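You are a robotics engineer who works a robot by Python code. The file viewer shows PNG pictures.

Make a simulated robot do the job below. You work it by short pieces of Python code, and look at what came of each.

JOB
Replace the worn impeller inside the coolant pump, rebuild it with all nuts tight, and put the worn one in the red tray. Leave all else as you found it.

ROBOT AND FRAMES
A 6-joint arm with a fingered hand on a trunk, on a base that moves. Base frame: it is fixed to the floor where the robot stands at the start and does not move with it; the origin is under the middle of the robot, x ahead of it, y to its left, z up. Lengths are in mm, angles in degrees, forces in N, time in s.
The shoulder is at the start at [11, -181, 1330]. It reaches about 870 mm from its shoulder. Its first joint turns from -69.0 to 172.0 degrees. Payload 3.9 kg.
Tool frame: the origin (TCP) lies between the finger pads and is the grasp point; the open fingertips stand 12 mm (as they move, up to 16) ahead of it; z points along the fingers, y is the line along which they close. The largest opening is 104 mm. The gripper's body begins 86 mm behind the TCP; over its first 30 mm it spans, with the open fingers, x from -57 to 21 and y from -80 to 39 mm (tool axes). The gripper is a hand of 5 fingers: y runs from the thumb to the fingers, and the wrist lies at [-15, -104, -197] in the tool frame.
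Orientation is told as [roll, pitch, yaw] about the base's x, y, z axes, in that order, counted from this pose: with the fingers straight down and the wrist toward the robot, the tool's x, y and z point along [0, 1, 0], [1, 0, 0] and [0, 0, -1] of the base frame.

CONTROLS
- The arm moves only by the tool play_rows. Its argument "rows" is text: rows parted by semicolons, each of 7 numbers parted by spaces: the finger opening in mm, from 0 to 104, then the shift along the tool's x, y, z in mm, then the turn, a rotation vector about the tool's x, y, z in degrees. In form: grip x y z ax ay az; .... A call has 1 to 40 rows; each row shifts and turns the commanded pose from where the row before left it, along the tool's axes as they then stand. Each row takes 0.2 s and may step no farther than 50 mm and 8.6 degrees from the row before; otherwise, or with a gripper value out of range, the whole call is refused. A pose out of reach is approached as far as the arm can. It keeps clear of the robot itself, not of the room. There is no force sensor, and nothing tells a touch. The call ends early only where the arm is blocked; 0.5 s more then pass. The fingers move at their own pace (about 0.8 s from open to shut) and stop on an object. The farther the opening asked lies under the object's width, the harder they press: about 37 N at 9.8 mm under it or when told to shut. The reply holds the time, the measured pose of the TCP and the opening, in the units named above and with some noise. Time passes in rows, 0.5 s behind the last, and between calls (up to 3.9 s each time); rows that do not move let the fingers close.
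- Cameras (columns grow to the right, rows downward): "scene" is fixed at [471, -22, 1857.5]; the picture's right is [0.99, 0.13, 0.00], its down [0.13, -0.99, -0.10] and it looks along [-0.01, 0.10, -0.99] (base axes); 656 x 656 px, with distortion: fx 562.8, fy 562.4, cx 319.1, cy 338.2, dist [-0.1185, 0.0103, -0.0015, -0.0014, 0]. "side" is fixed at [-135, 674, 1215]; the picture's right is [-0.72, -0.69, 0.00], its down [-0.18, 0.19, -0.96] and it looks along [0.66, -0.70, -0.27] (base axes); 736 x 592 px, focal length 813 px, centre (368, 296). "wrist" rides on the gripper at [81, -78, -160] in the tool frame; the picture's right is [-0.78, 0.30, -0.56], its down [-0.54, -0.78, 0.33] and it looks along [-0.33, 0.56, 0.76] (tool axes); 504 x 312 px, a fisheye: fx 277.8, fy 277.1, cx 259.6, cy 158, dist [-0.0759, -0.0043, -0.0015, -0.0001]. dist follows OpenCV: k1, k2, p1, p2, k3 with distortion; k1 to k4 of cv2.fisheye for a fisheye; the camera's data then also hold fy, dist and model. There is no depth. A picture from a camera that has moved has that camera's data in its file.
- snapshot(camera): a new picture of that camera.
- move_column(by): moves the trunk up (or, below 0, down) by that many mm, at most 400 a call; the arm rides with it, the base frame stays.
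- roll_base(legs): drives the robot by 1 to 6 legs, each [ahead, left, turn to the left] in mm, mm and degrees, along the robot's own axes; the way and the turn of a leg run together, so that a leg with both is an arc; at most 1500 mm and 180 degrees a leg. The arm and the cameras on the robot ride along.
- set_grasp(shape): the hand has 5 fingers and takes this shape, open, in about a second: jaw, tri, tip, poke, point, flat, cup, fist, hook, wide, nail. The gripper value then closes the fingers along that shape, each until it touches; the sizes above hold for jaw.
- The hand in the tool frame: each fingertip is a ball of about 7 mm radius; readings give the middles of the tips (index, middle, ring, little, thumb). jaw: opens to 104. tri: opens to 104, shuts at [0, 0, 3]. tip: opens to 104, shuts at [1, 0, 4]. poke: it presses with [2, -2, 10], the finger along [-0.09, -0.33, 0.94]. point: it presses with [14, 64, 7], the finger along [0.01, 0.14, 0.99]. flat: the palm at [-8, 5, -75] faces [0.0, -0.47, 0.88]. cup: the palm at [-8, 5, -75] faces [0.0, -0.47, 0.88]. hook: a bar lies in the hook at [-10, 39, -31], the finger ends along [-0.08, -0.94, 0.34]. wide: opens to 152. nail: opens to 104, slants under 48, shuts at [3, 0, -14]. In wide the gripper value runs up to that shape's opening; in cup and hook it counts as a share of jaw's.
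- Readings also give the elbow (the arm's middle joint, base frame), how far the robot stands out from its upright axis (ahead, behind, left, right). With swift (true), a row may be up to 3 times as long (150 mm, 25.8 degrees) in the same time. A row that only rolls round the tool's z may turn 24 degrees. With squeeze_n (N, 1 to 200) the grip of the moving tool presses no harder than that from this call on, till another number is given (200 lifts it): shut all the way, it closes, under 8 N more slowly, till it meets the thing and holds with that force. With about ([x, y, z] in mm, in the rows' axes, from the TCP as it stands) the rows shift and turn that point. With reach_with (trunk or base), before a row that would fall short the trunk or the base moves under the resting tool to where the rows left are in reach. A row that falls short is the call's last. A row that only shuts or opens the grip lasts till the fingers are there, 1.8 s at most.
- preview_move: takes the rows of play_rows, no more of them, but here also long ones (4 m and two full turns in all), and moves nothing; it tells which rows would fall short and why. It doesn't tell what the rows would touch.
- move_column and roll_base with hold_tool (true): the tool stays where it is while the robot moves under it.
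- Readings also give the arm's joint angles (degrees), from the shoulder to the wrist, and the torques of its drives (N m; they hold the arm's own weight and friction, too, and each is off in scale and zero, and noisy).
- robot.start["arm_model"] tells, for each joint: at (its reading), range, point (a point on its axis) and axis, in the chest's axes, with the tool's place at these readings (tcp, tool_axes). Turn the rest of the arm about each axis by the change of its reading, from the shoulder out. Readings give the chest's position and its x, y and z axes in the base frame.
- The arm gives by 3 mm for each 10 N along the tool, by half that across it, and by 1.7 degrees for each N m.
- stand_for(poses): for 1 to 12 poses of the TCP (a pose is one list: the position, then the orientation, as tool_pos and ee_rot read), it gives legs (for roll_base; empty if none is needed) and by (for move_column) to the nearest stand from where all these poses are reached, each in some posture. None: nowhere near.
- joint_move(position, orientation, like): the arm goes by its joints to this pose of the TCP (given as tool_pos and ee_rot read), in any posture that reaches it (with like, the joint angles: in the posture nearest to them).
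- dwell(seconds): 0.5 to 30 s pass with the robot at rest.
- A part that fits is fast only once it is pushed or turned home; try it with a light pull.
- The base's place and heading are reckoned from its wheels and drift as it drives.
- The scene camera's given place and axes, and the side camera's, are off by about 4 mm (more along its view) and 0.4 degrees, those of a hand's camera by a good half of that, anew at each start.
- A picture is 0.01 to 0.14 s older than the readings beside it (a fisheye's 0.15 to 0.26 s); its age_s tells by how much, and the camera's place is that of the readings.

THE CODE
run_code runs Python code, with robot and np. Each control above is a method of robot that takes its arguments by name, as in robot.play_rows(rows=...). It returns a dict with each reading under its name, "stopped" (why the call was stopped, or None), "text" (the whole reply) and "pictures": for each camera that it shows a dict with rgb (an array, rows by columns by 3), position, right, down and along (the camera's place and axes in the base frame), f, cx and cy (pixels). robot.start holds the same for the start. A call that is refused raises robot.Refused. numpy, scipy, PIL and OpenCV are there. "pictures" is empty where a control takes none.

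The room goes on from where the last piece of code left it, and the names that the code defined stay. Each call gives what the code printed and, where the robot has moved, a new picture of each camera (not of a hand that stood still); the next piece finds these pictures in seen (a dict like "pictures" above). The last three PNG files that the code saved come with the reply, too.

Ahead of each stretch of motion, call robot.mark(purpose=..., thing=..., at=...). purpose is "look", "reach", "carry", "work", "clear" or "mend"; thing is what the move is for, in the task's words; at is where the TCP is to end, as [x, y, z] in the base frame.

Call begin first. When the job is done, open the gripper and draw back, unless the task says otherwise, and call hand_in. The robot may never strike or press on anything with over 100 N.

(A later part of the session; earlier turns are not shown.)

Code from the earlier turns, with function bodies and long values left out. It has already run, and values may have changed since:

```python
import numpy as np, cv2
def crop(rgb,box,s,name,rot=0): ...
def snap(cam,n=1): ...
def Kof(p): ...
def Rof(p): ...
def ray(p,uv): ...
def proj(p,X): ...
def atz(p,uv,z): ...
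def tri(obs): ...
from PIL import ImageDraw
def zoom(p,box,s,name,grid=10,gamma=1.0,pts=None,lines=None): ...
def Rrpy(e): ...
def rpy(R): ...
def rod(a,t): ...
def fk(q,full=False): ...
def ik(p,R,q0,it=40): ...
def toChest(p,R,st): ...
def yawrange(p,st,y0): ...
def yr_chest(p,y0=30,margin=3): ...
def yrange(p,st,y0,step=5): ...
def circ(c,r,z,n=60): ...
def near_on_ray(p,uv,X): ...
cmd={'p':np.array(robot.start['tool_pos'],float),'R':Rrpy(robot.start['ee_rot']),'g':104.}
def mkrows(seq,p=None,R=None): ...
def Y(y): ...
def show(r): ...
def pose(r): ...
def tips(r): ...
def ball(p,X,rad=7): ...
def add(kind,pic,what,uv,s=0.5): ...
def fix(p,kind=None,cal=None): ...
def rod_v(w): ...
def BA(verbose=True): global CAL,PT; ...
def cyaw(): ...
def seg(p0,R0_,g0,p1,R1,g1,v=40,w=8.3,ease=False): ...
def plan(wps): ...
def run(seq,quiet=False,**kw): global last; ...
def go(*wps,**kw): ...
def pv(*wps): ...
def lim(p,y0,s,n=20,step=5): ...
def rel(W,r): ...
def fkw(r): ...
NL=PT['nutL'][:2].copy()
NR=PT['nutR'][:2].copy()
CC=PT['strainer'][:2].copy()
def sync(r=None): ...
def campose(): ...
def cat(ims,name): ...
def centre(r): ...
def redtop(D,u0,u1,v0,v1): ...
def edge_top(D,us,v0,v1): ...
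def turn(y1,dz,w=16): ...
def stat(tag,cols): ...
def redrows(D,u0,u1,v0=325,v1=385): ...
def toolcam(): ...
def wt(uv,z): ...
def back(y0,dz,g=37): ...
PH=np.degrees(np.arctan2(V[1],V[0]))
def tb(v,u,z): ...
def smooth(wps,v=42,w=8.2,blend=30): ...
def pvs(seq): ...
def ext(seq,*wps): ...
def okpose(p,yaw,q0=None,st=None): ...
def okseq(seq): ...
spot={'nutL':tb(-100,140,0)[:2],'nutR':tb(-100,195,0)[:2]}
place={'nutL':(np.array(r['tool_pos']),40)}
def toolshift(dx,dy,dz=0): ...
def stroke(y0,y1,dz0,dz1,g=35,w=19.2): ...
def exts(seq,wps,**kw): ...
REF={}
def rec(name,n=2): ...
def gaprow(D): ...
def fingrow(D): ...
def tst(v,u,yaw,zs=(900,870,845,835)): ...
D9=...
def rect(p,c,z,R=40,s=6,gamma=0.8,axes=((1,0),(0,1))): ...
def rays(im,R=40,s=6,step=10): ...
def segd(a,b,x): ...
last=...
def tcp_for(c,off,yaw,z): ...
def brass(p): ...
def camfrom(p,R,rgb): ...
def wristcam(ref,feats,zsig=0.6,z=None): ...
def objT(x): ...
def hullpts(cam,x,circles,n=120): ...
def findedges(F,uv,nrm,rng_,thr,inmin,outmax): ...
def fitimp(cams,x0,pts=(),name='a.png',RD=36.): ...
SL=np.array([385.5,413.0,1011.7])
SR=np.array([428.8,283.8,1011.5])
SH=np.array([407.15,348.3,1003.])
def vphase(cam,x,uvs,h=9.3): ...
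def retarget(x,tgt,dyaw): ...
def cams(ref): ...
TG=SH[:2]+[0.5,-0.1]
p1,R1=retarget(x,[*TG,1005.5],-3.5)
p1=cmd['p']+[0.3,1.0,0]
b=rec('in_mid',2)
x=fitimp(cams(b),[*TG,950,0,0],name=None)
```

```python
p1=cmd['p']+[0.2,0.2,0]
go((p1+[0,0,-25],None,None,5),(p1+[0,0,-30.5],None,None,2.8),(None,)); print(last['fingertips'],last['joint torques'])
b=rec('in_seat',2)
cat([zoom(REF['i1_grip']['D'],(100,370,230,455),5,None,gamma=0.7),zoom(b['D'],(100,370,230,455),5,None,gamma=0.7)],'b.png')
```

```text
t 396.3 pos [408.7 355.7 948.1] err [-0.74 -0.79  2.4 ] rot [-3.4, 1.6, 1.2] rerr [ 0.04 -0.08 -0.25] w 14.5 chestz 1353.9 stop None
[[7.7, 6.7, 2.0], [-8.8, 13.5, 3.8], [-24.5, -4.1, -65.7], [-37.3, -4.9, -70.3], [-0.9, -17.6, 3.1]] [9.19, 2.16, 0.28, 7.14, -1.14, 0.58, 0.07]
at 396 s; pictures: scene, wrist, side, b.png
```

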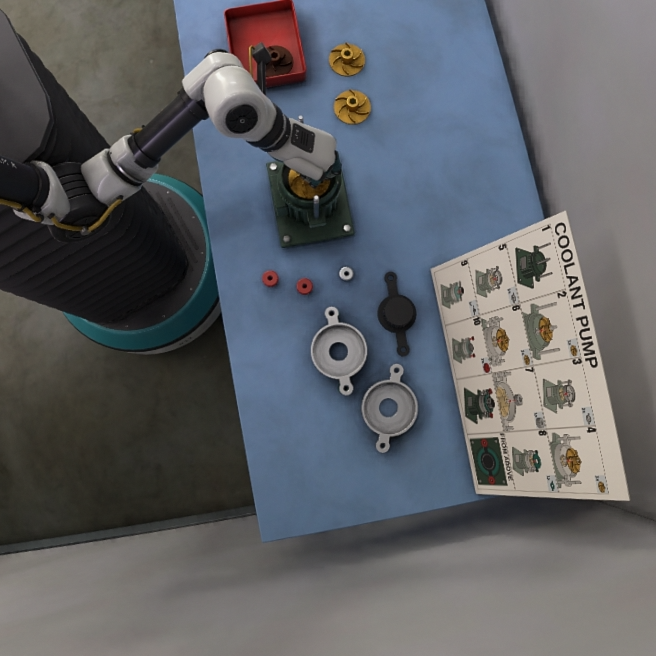

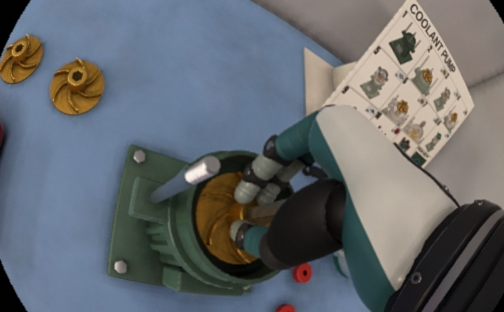

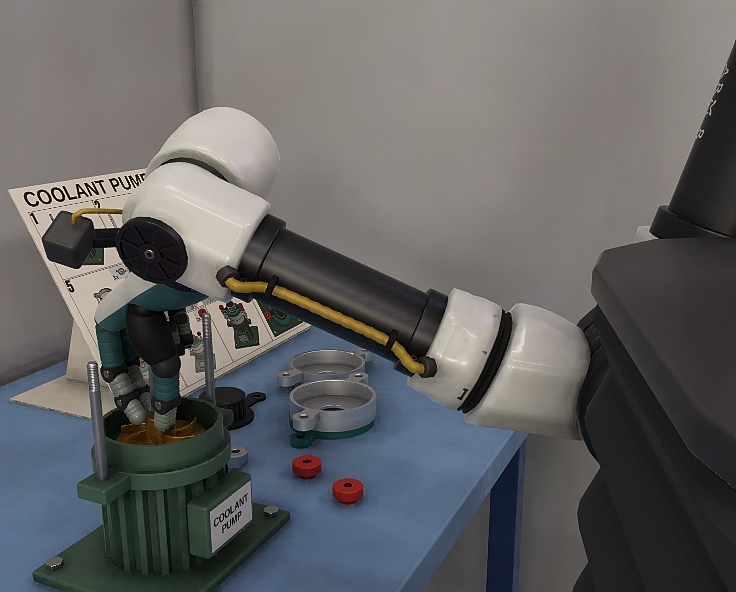

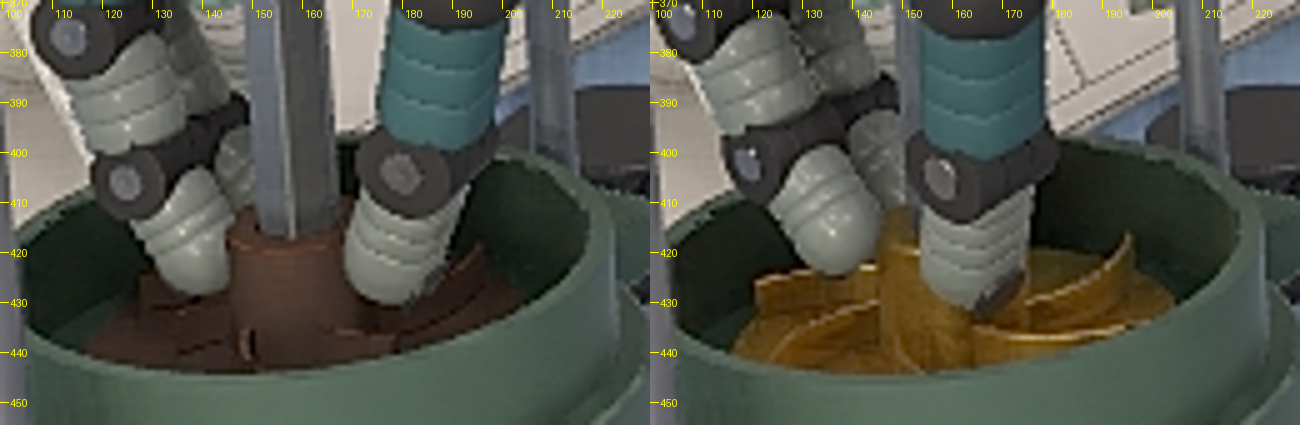

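```python
import inspect
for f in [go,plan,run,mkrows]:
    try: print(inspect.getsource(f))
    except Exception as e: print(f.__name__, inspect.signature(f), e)
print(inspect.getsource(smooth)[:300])
for k,v in REF.items():
    c=v['cmd']; print(k,np.round(c['p'],1),np.round(rpy(c['R']),1),round(float(c['g']),1),'w',v['r']['width'])
print(place); print(spot)
```

```text
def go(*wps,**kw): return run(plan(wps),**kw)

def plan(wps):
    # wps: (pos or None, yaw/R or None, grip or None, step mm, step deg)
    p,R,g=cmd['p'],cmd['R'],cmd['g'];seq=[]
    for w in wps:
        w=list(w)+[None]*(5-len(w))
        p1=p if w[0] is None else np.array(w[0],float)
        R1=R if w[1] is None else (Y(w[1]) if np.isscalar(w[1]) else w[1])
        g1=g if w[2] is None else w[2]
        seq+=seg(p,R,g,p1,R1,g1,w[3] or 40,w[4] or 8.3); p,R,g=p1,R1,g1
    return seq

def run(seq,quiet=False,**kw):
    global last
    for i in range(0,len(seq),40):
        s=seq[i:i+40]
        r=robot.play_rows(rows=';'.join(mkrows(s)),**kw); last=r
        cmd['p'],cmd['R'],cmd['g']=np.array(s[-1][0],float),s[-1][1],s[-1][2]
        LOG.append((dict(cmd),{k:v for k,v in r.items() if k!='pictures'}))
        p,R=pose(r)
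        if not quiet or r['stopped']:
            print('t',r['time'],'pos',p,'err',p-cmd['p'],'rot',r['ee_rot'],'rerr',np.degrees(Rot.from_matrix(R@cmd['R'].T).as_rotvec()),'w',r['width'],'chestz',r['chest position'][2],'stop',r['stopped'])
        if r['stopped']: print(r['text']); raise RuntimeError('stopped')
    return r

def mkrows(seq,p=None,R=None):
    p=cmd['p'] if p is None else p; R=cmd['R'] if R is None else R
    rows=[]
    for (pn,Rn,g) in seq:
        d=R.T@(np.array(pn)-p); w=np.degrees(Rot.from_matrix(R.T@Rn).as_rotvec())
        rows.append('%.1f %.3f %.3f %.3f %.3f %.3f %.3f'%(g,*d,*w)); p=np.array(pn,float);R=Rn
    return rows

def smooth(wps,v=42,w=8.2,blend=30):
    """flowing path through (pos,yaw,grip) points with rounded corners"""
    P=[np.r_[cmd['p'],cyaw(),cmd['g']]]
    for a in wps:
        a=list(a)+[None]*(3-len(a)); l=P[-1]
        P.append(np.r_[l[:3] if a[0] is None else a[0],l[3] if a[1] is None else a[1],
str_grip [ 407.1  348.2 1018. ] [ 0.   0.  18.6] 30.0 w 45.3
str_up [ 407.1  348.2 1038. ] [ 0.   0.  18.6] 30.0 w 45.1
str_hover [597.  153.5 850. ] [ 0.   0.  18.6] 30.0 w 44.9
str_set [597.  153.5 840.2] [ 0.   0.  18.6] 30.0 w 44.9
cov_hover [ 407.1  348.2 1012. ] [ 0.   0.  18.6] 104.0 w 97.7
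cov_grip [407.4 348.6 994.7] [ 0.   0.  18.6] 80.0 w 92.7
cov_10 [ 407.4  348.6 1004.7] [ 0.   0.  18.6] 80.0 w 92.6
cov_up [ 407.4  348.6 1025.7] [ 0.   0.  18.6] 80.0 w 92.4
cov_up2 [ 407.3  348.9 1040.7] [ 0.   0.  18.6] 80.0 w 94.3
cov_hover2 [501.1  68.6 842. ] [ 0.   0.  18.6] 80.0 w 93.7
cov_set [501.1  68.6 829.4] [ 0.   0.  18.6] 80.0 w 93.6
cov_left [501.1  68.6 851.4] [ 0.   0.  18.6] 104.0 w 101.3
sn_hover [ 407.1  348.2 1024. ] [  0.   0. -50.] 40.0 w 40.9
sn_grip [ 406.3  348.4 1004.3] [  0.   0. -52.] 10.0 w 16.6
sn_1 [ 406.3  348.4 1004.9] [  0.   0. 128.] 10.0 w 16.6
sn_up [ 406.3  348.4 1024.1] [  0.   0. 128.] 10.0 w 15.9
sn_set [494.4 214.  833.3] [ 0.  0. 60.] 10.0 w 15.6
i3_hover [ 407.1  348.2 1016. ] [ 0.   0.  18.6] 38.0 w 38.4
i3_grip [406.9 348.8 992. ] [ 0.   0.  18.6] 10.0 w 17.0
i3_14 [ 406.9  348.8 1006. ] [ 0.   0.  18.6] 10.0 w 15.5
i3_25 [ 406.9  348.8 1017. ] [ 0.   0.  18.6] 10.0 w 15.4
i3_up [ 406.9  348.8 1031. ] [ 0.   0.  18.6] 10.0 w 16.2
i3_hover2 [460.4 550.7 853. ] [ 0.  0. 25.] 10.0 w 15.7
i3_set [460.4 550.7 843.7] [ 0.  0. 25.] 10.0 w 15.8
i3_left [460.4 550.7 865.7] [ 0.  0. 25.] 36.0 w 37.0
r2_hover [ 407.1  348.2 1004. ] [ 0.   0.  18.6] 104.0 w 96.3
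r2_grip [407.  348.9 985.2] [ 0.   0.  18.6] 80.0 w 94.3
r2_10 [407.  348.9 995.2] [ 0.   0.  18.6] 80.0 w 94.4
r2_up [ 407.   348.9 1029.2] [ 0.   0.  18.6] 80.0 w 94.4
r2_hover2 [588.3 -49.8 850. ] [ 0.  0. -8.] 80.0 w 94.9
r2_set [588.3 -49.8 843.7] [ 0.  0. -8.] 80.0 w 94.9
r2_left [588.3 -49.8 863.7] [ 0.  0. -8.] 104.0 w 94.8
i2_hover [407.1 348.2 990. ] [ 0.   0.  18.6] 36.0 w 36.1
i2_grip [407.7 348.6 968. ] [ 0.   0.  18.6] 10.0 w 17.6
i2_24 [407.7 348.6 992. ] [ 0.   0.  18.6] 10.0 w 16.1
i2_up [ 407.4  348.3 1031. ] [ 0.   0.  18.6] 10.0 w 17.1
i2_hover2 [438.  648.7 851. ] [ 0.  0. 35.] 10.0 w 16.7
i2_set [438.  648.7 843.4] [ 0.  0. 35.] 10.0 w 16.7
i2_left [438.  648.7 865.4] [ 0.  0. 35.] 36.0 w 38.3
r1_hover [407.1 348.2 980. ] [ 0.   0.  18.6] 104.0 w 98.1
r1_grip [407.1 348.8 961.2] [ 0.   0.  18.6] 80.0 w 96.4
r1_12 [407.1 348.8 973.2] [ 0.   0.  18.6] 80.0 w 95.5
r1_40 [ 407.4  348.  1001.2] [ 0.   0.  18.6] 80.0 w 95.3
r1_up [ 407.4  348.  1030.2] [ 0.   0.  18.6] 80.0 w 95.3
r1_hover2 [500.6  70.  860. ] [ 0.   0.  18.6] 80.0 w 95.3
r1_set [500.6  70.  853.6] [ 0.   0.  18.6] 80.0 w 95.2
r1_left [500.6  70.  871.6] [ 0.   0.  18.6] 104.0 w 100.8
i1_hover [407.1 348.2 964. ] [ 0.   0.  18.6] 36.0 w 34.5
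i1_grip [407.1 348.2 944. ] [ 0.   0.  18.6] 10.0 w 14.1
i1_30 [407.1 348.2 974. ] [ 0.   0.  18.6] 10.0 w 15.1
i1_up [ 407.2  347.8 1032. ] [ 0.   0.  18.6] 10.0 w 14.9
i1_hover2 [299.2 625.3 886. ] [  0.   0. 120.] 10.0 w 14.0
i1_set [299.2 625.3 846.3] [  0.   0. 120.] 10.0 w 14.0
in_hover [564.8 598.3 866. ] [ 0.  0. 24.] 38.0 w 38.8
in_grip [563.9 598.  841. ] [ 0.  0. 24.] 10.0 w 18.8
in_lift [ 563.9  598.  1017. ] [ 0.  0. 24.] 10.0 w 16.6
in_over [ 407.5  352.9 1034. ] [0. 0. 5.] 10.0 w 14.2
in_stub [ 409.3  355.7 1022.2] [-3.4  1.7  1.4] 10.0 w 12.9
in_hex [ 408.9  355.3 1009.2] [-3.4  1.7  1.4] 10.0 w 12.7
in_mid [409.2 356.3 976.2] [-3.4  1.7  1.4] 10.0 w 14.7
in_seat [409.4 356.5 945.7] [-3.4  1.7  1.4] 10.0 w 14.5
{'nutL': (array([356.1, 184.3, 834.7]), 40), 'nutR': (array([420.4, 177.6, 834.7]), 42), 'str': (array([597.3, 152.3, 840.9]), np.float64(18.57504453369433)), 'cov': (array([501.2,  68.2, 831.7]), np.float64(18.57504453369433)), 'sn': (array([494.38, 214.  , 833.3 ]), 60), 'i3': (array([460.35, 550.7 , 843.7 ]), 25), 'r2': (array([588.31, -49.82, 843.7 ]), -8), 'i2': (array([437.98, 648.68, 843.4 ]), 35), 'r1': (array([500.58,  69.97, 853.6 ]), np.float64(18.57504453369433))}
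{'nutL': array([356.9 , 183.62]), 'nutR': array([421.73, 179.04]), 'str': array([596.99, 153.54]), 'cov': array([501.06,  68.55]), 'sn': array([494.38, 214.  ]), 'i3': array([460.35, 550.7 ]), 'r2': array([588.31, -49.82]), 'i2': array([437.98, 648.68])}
at 396 s; pictures: none, as the robot has not moved
```

```python
robot.mark(purpose='clear',thing='new impeller',at=[409,350,1050])
p=cmd['p'].copy()
seq=plan([(None,None,38),(p+[0,-2,25],None,None,25),([408.5,352,1010],Y(5),None,40),([409,348,1050],10,50,40),(None,)])
pvs(seq)
run(seq)
rec('in_left',3)
a=zoom(REF['in_left']['D'],(90,330,230,470),5,None,gamma=0.7); b=zoom(D9,(90,330,230,470),5,None,gamma=0.7); cat([a,b],'a.png')
```

```text
7 every row is in reach
t 399.5 pos [ 408.3  346.3 1049.2] err [-0.7 -1.7 -0.8] rot [0.0, -0.1, 9.6] rerr [ 0.02 -0.1  -0.4 ] w 49.0 chestz 1353.9 stop None
at 399 s; pictures: scene, wrist, side, a.png
```

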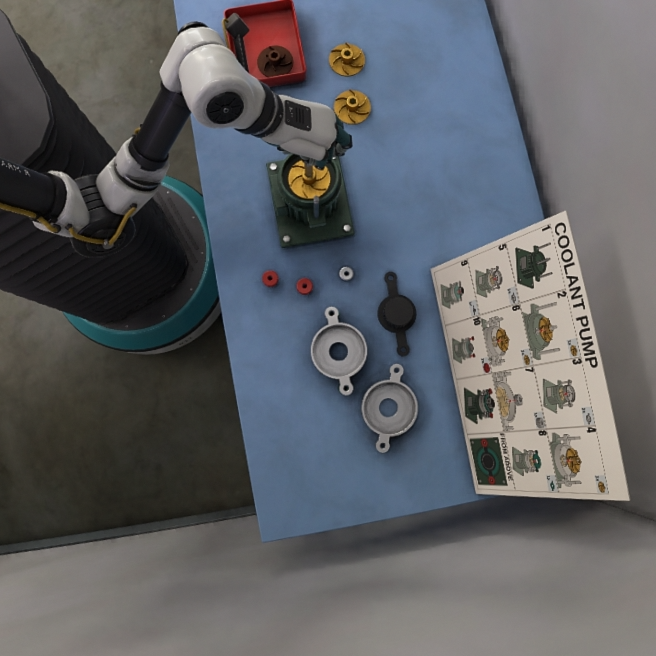

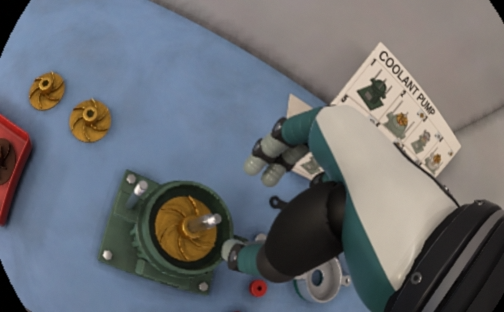

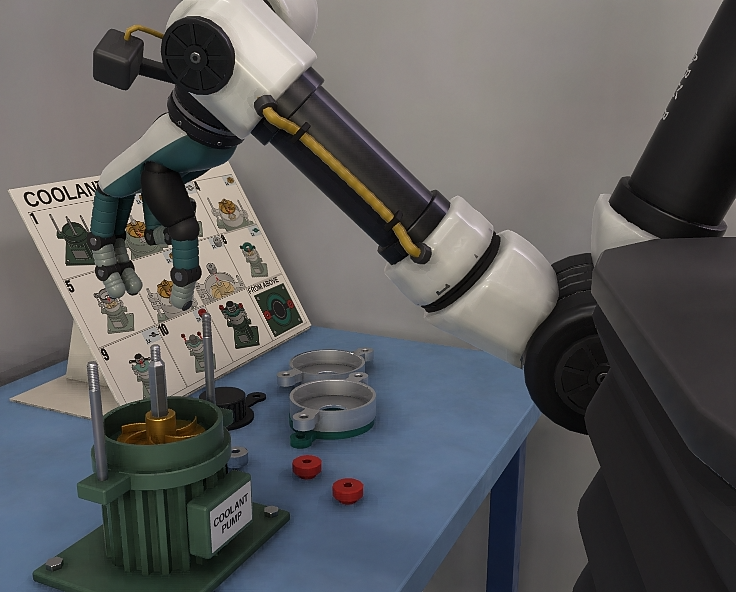

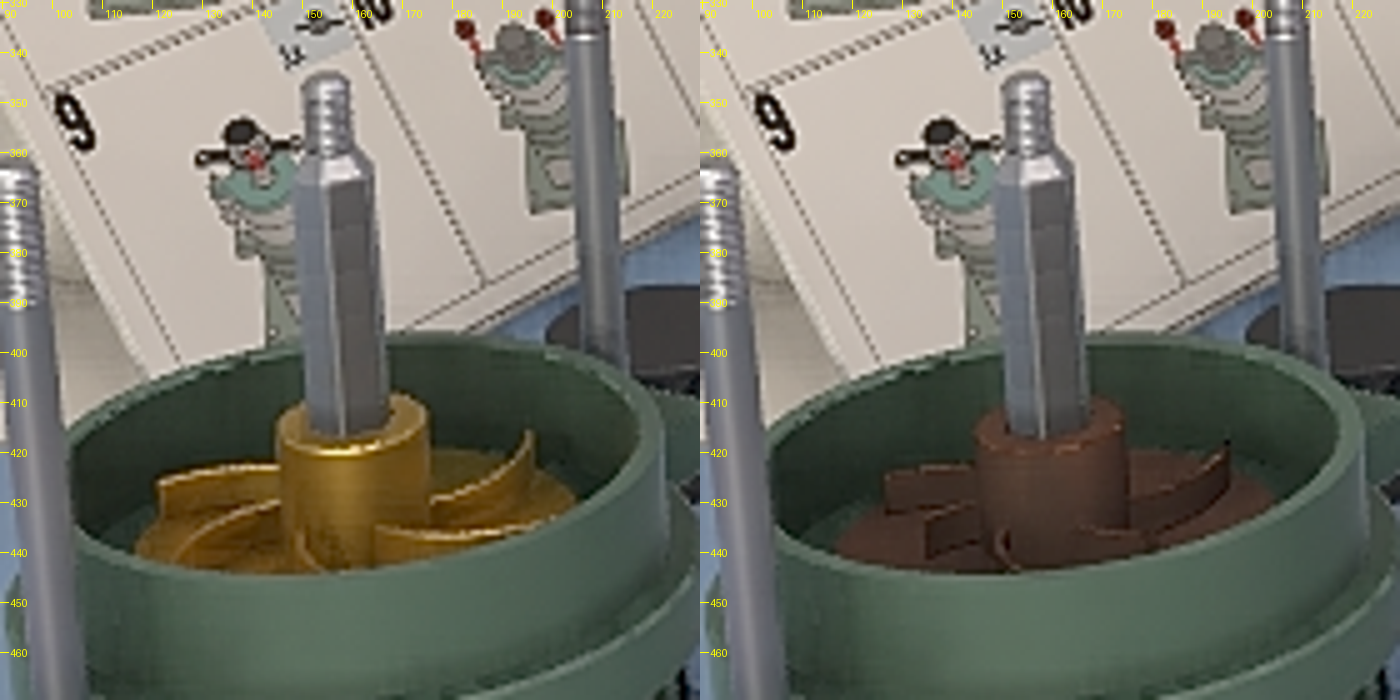

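```python
S=fix(snap('scene',4)); D=fix(snap('side',4))
def rectg(p,c,z,R=80,s=5,yaw=0,gamma=0.8):
    a=np.radians(yaw); V_=np.array([np.cos(a),np.sin(a)]); U_=np.array([np.sin(a),-np.cos(a)])
    im=rect(p,c,z,R,s,gamma,axes=(U_,V_)); d=ImageDraw.Draw(im); C=R*s
    d.line([0,C,2*C,C],fill='yellow'); d.line([C,0,C,2*C],fill='yellow')
    for r_ in (50,): d.ellipse([C-r_*s,C-r_*s,C+r_*s,C+r_*s],outline='cyan')
    for k in(-1,1): d.ellipse([C+(k*68-5.5)*s,C-5.5*s,C+(k*68+5.5)*s,C+5.5*s],outline='red')
    return im
print(np.linalg.norm(np.array(NL)[:2]-np.array(NR)[:2])/2, SL,SR)
a=rectg(S,(500.6,70),852.5,85,4,PH); b=rectg(S,(500.6,70),840.5,85,4,PH)
cat([a,b],'a.png')
zoom(D,(260,340,400,460),7,'b.png',gamma=0.8,lines=[proj(D,circ((500.6,70),50,852.5))])
```

```text
68.14988133100525 [ 385.5  413.  1011.7] [ 428.8  283.8 1011.5]
at 399 s; pictures: a.png, b.png
```

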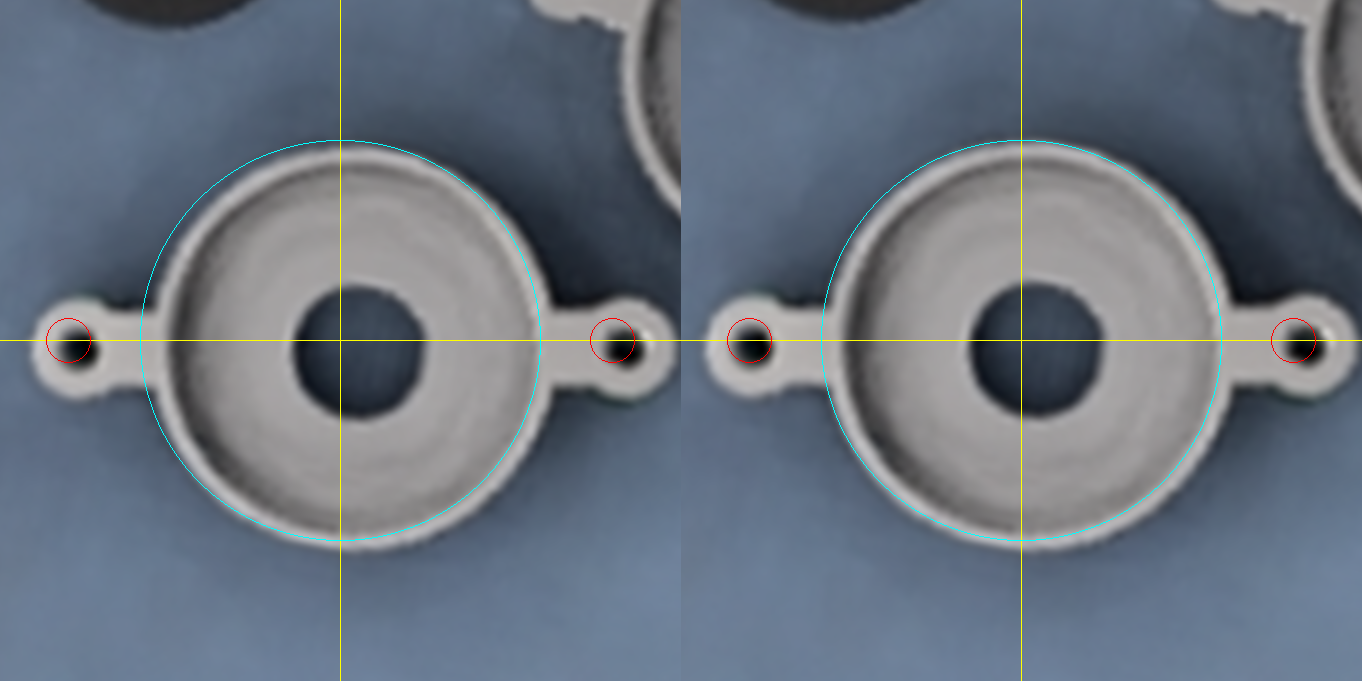

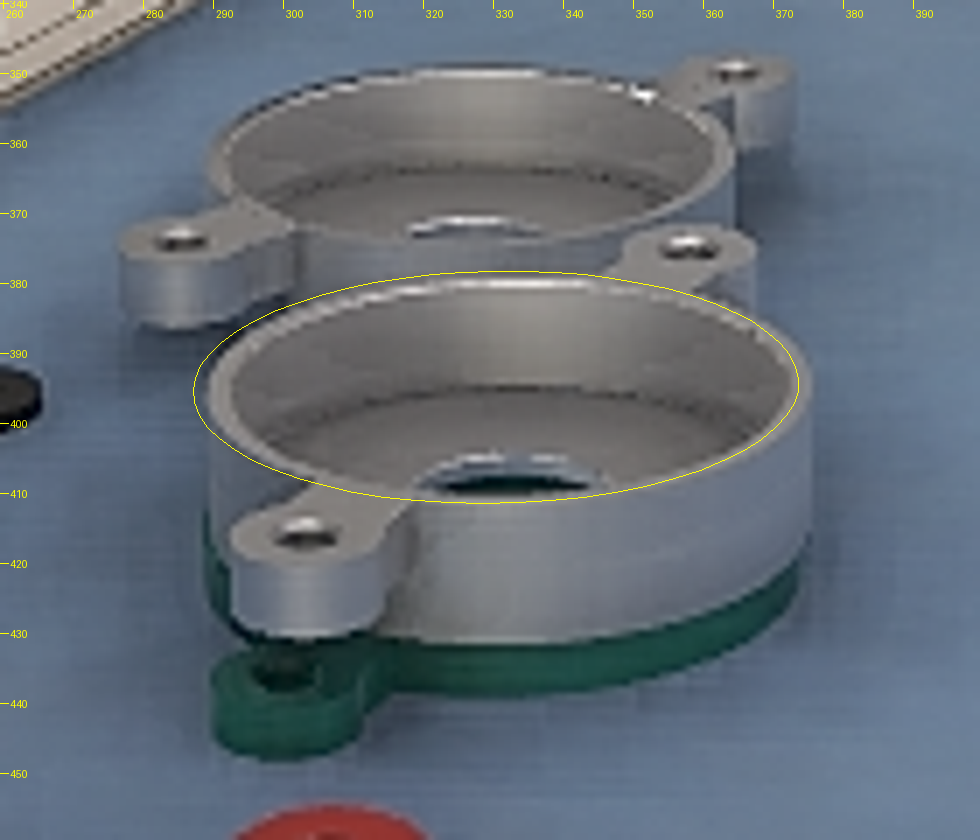

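```python
def ringlines(c,zt,yaw,R=None,H=24,EH=12):
    a=np.radians(yaw); U_=np.array([np.sin(a),-np.cos(a)]); c=np.array(c[:2])
    L=[circ(c,50,zt),circ(c,50,zt-H)]
    for k in(-1,1): L+=[circ(c+k*68.1*U_,5.3,zt),circ(c+k*68.1*U_,12,zt)]
    return L
def wcam(ref): return camfrom(ref['cmd']['p'],ref['cmd']['R'],ref['W']['rgb'])
ims=[]
for k,c,zt in (('r1_hover',CC,963.3),('r1_left',(500.6,70),852.5)):
    w=wcam(REF[k]); ims.append(zoom(w,(140,110,380,312),3,None,grid=0,lines=[proj(w,l) for l in ringlines(c,zt,PH)]))
cat(ims,'a.png')
ims=[]
for k,c,zt in (('r1_up',CC,1032.3),('r1_hover2',(500.6,70),862)):
    w=wcam(REF[k]); ims.append(zoom(w,(140,90,380,312),3,None,grid=0,lines=[proj(w,l) for l in ringlines(c,zt,PH)]))
cat(ims,'b.png')
d=fix(REF['r1_up']['D']); s=fix(REF['r1_up']['S'])
cat([zoom(d,(60,270,240,400),4.5,None,lines=[proj(d,l) for l in ringlines(CC,1032.3,PH)]),zoom(s,(265,105,365,225),5,None,lines=[proj(s,l) for l in ringlines(CC,1032.3,PH)])],'c.png')
```

```text
at 399 s; pictures: a.png, b.png, c.png
```

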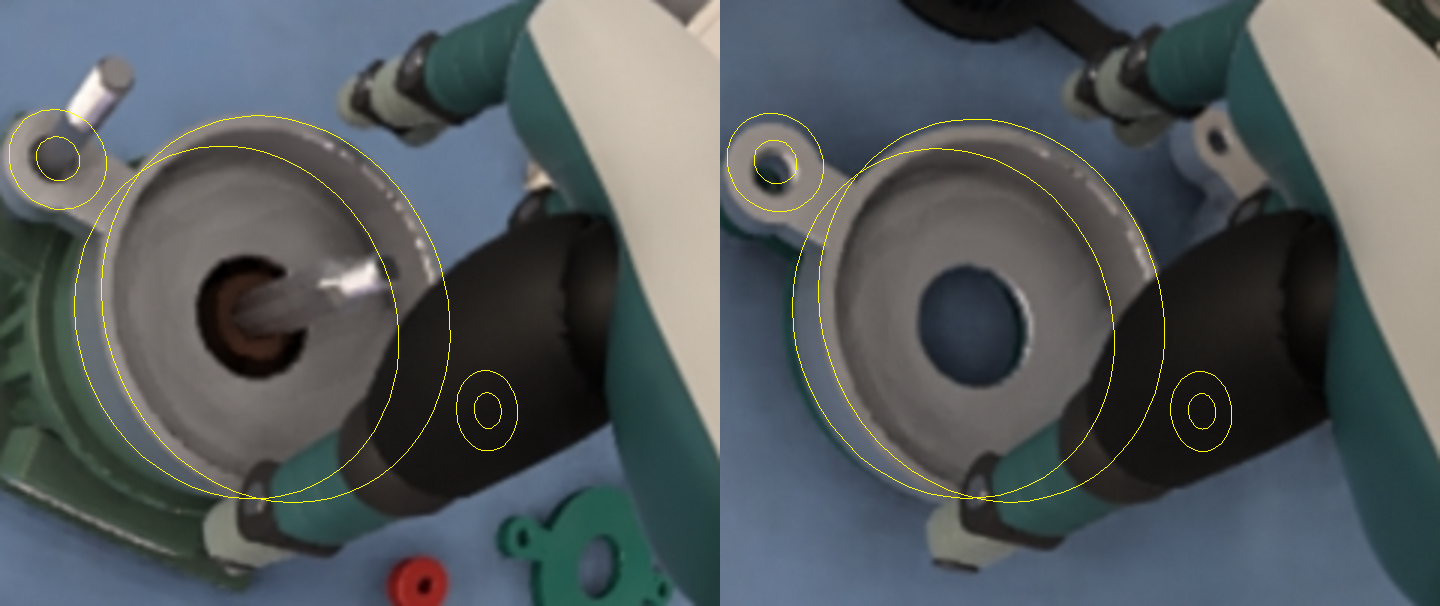

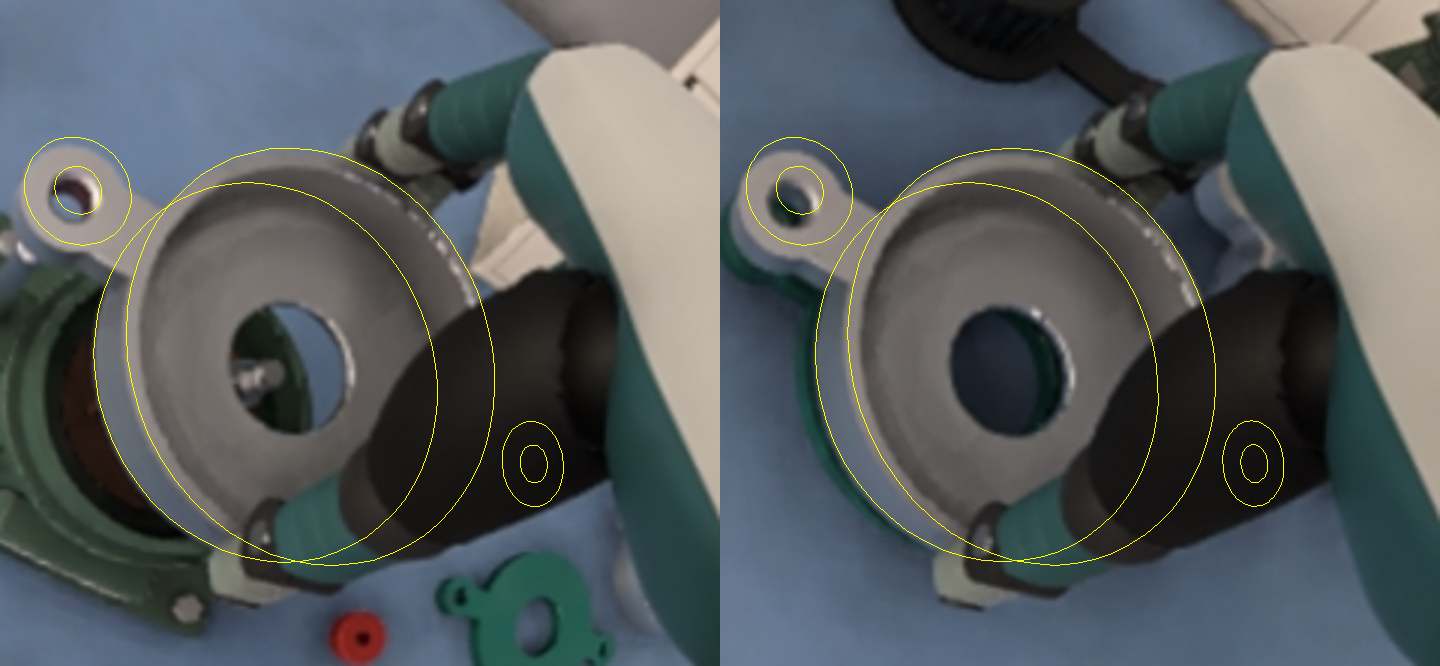

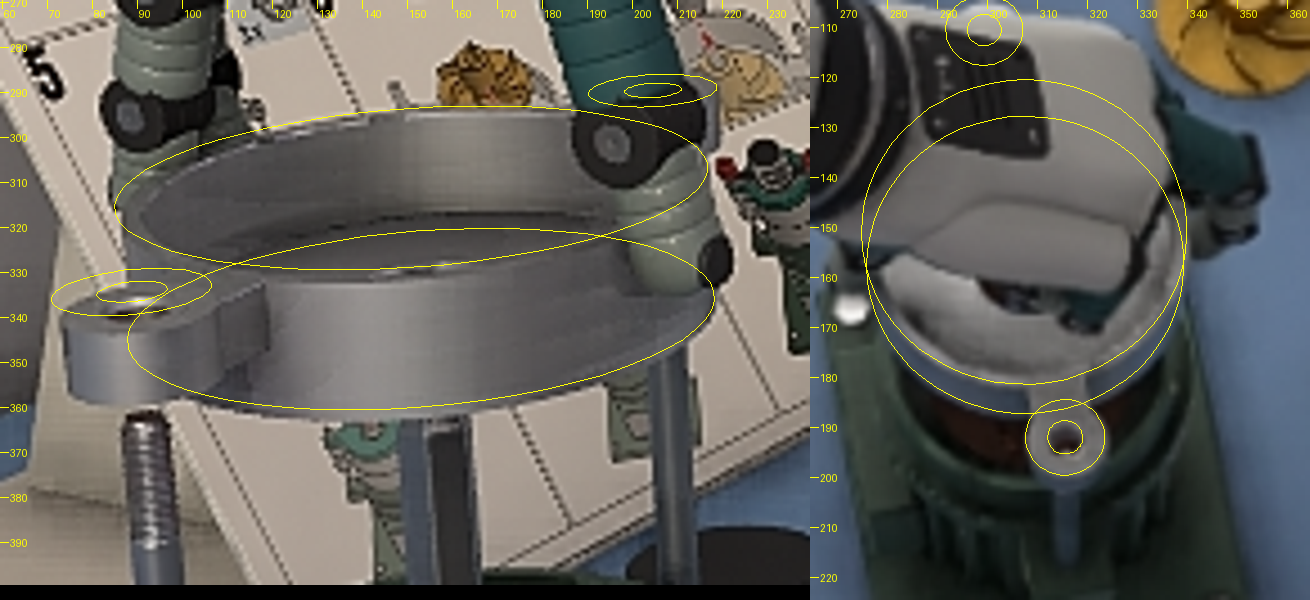

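```python
robot.mark(purpose='reach',thing='lower ring (ring 1)',at=[500.6,70,851])
seq=smooth([(tb(100,190,1045),PH,90),(tb(90,285,955),PH,104),([500.6,70,890],PH,104),([500.6,70,871.6],PH,104)])
seq=ext(seq,(None,))
if pvs(seq):
    run(seq); rec('r1b_hover',2)
    ims=[]
    for k,c,zt in (('r1_hover',CC,963.3),('r1b_hover',(500.6,70),852.5)):
        w=wcam(REF[k]); ims.append(zoom(w,(130,110,370,312),3,None,grid=0,lines=[proj(w,l) for l in ringlines(c,zt,PH)]))
    cat(ims,'a.png')
```

```text
14 every row is in reach
t 403.4 pos [500.3  69.7 873. ] err [-0.3 -0.3  1.4] rot [-0.1, 0.1, 18.3] rerr [-0.13  0.06 -0.27] w 101.8 chestz 1352.3 stop None
at 403 s; pictures: scene, wrist, side, a.png
```

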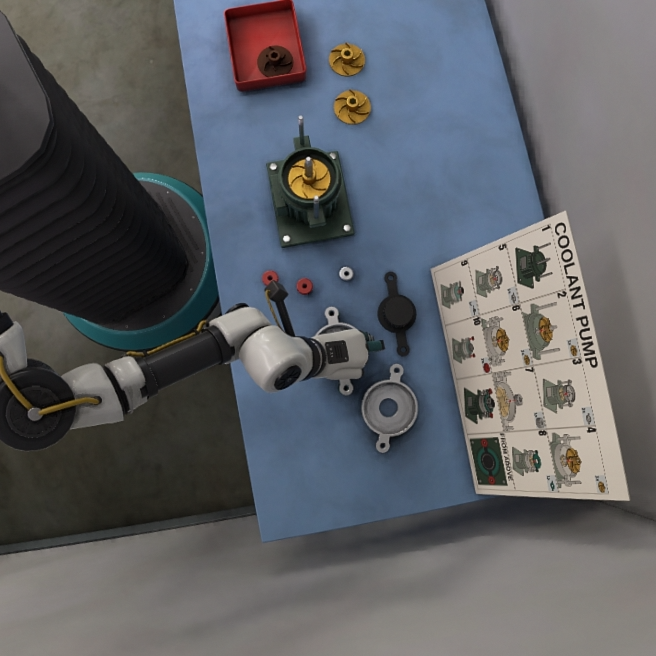

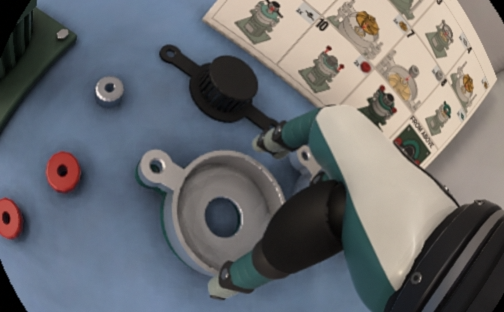

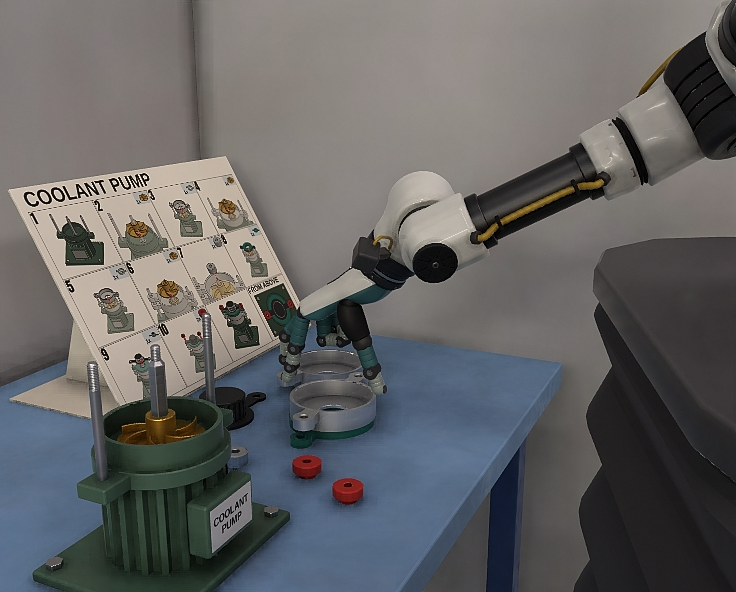

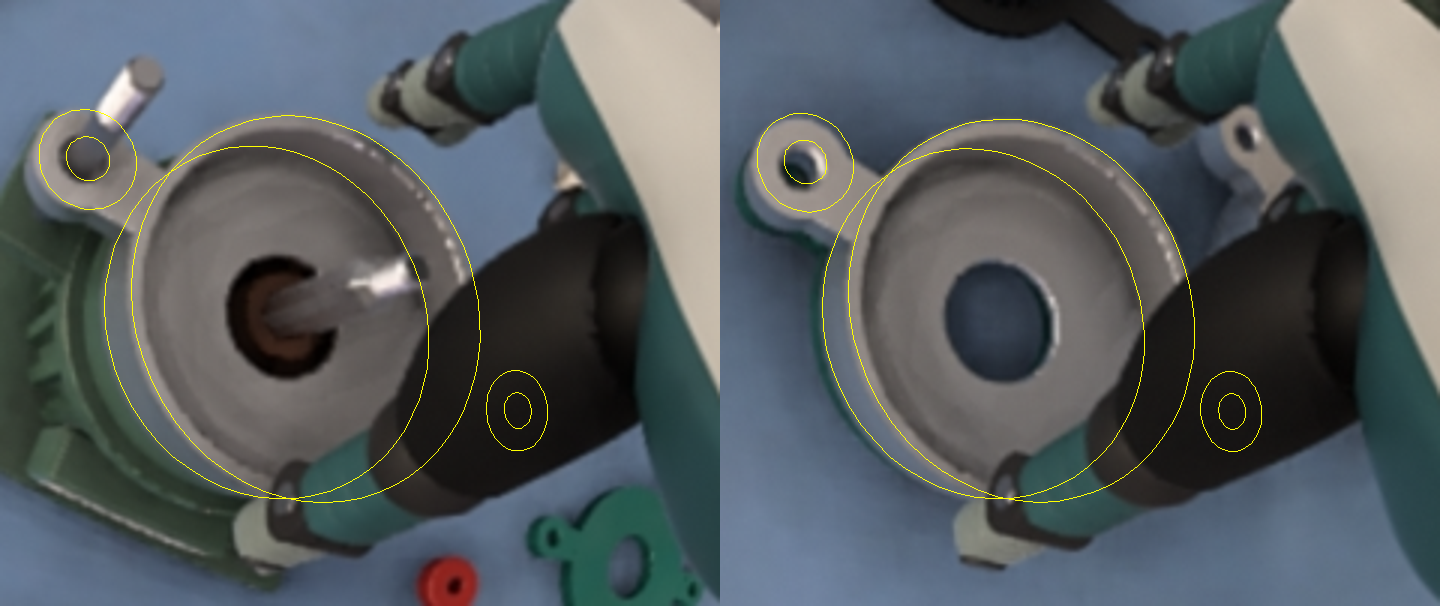

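```python
g=np.array([500.5,70.2,850.5])
go((g,PH,104,12),(None,),(None,None,80),(None,),squeeze_n=25)
rec('r1b_grip',2)
robot.mark(purpose='carry',thing='lower ring (ring 1)',at=[*CC,961.5])
go((g+[0,0,8],None,None,8),(g+[0,0,22],None,None,14),(None,))
rec('r1b_lift',2)
ims=[]
for k in ('r1_up','r1b_lift'):
    w=wcam(REF[k]); p=REF[k]['cmd']['p']; ims.append(zoom(w,(130,100,370,312),3,None,grid=0,lines=[proj(w,l) for l in ringlines(p[:2],p[2]+2,PH)]))
cat(ims,'a.png')
```

```text
t 405.3 pos [499.3  68.7 852.6] err [-1.2 -1.5  2.1] rot [0.0, 0.5, 18.2] rerr [-0.16  0.47 -0.38] w 93.1 chestz 1352.3 stop None
t 406.3 pos [498.3  69.1 873.4] err [-2.2 -1.1  0.9] rot [-0.1, 0.1, 18.2] rerr [-0.13  0.06 -0.37] w 93.3 chestz 1352.3 stop None
at 406 s; pictures: scene, wrist, side, a.png
```

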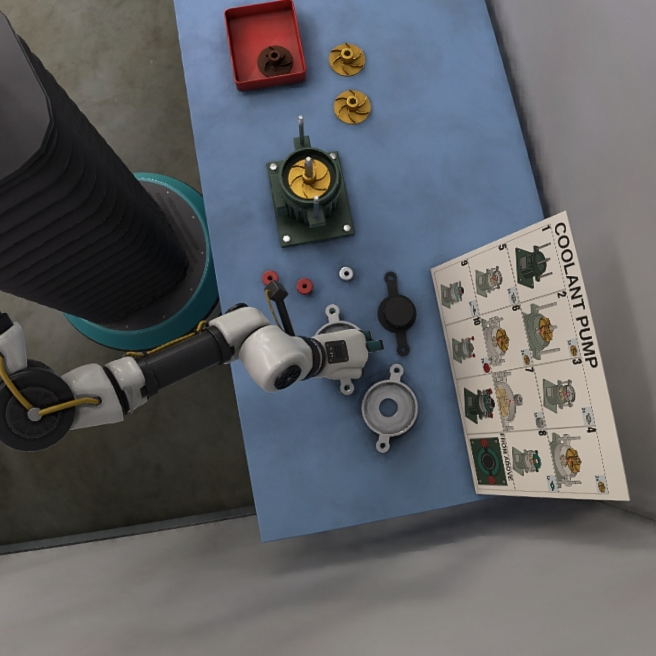

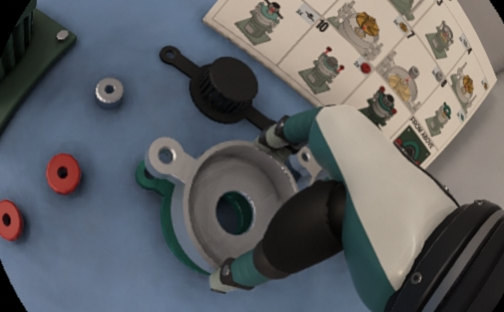

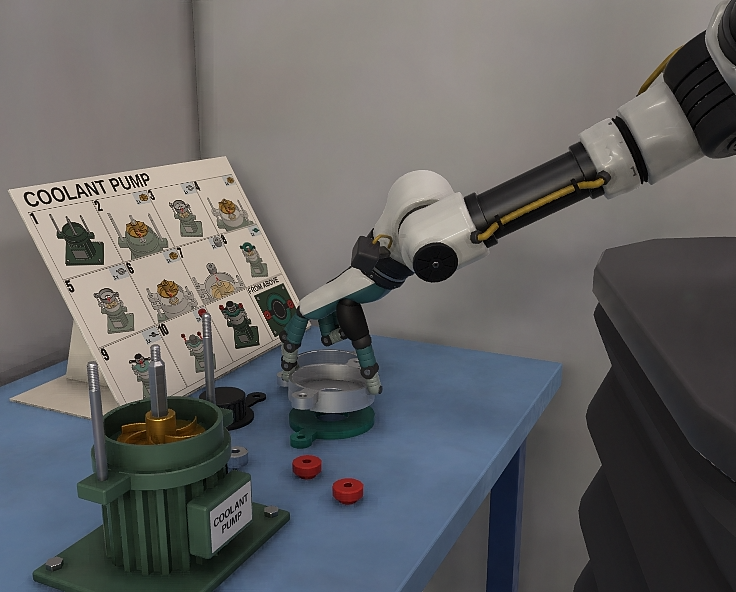

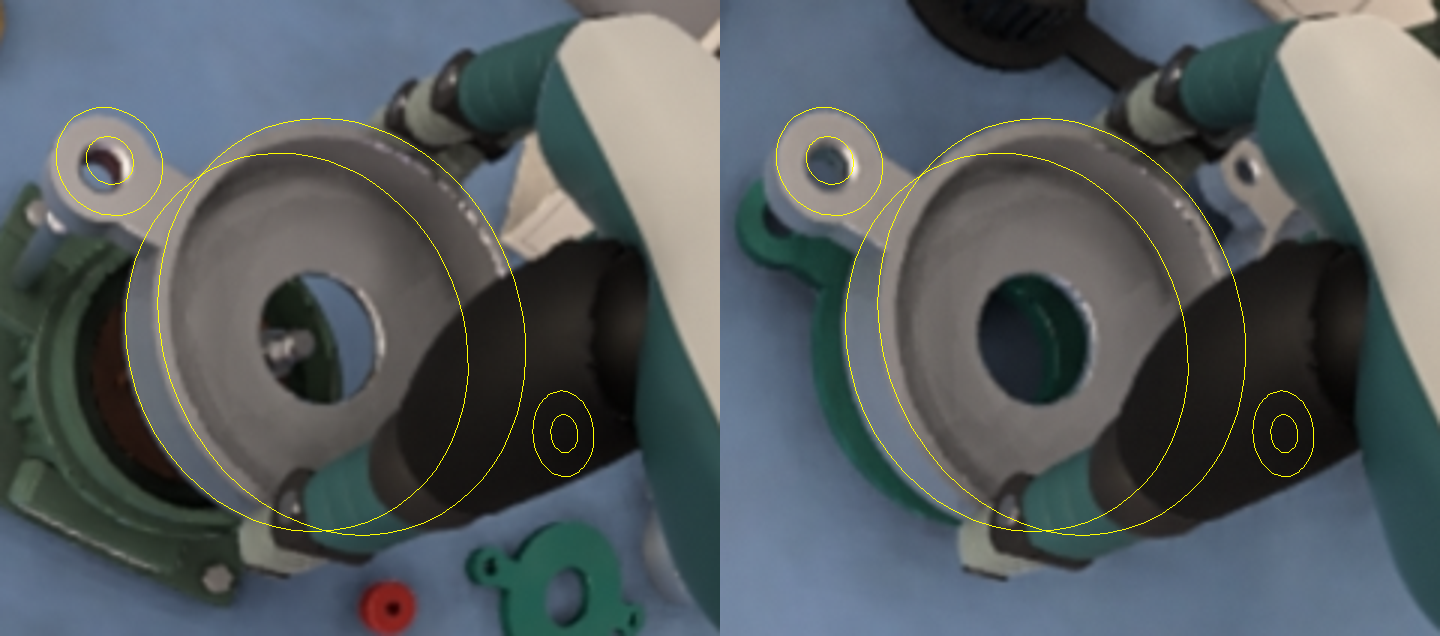

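```python
seq=smooth([([500.5,70.2,895],PH,80),(tb(90,285,958),PH,80),(tb(100,190,1060),PH,80),([*CC,1062],PH,80),([407.3,348.2,1030],PH,80)],v=36)
seq=ext(seq,(None,))
def showring(k,c,zt,yaw=PH,name='a.png'):
    r=REF[k]; d,s,w=cams(r); L=ringlines(c,zt,yaw)
    st=[circ(SL[:2],4,SL[2]),circ(SR[:2],4,SR[2])]
    cat([zoom(d,(60,270,240,400),4.5,None,lines=[proj(d,l) for l in L+st]),zoom(s,(285,160,345,225),9,None,lines=[proj(s,l) for l in L+st])],name)
    zoom(w,(120,110,330,312),4,'b.png',lines=[proj(w,l) for l in L+st])
if pvs(seq):
    run(seq); rec('r1b_over',3); showring('r1b_over',CC,1031.5)
```

```text
16 every row is in reach
t 409.9 pos [ 407.   349.1 1029.4] err [-0.3  0.9 -0.6] rot [-0.1, 0.2, 18.2] rerr [-0.16  0.16 -0.37] w 93.4 chestz 1352.8 stop None
at 410 s; pictures: scene, wrist, side, a.png, b.png
```

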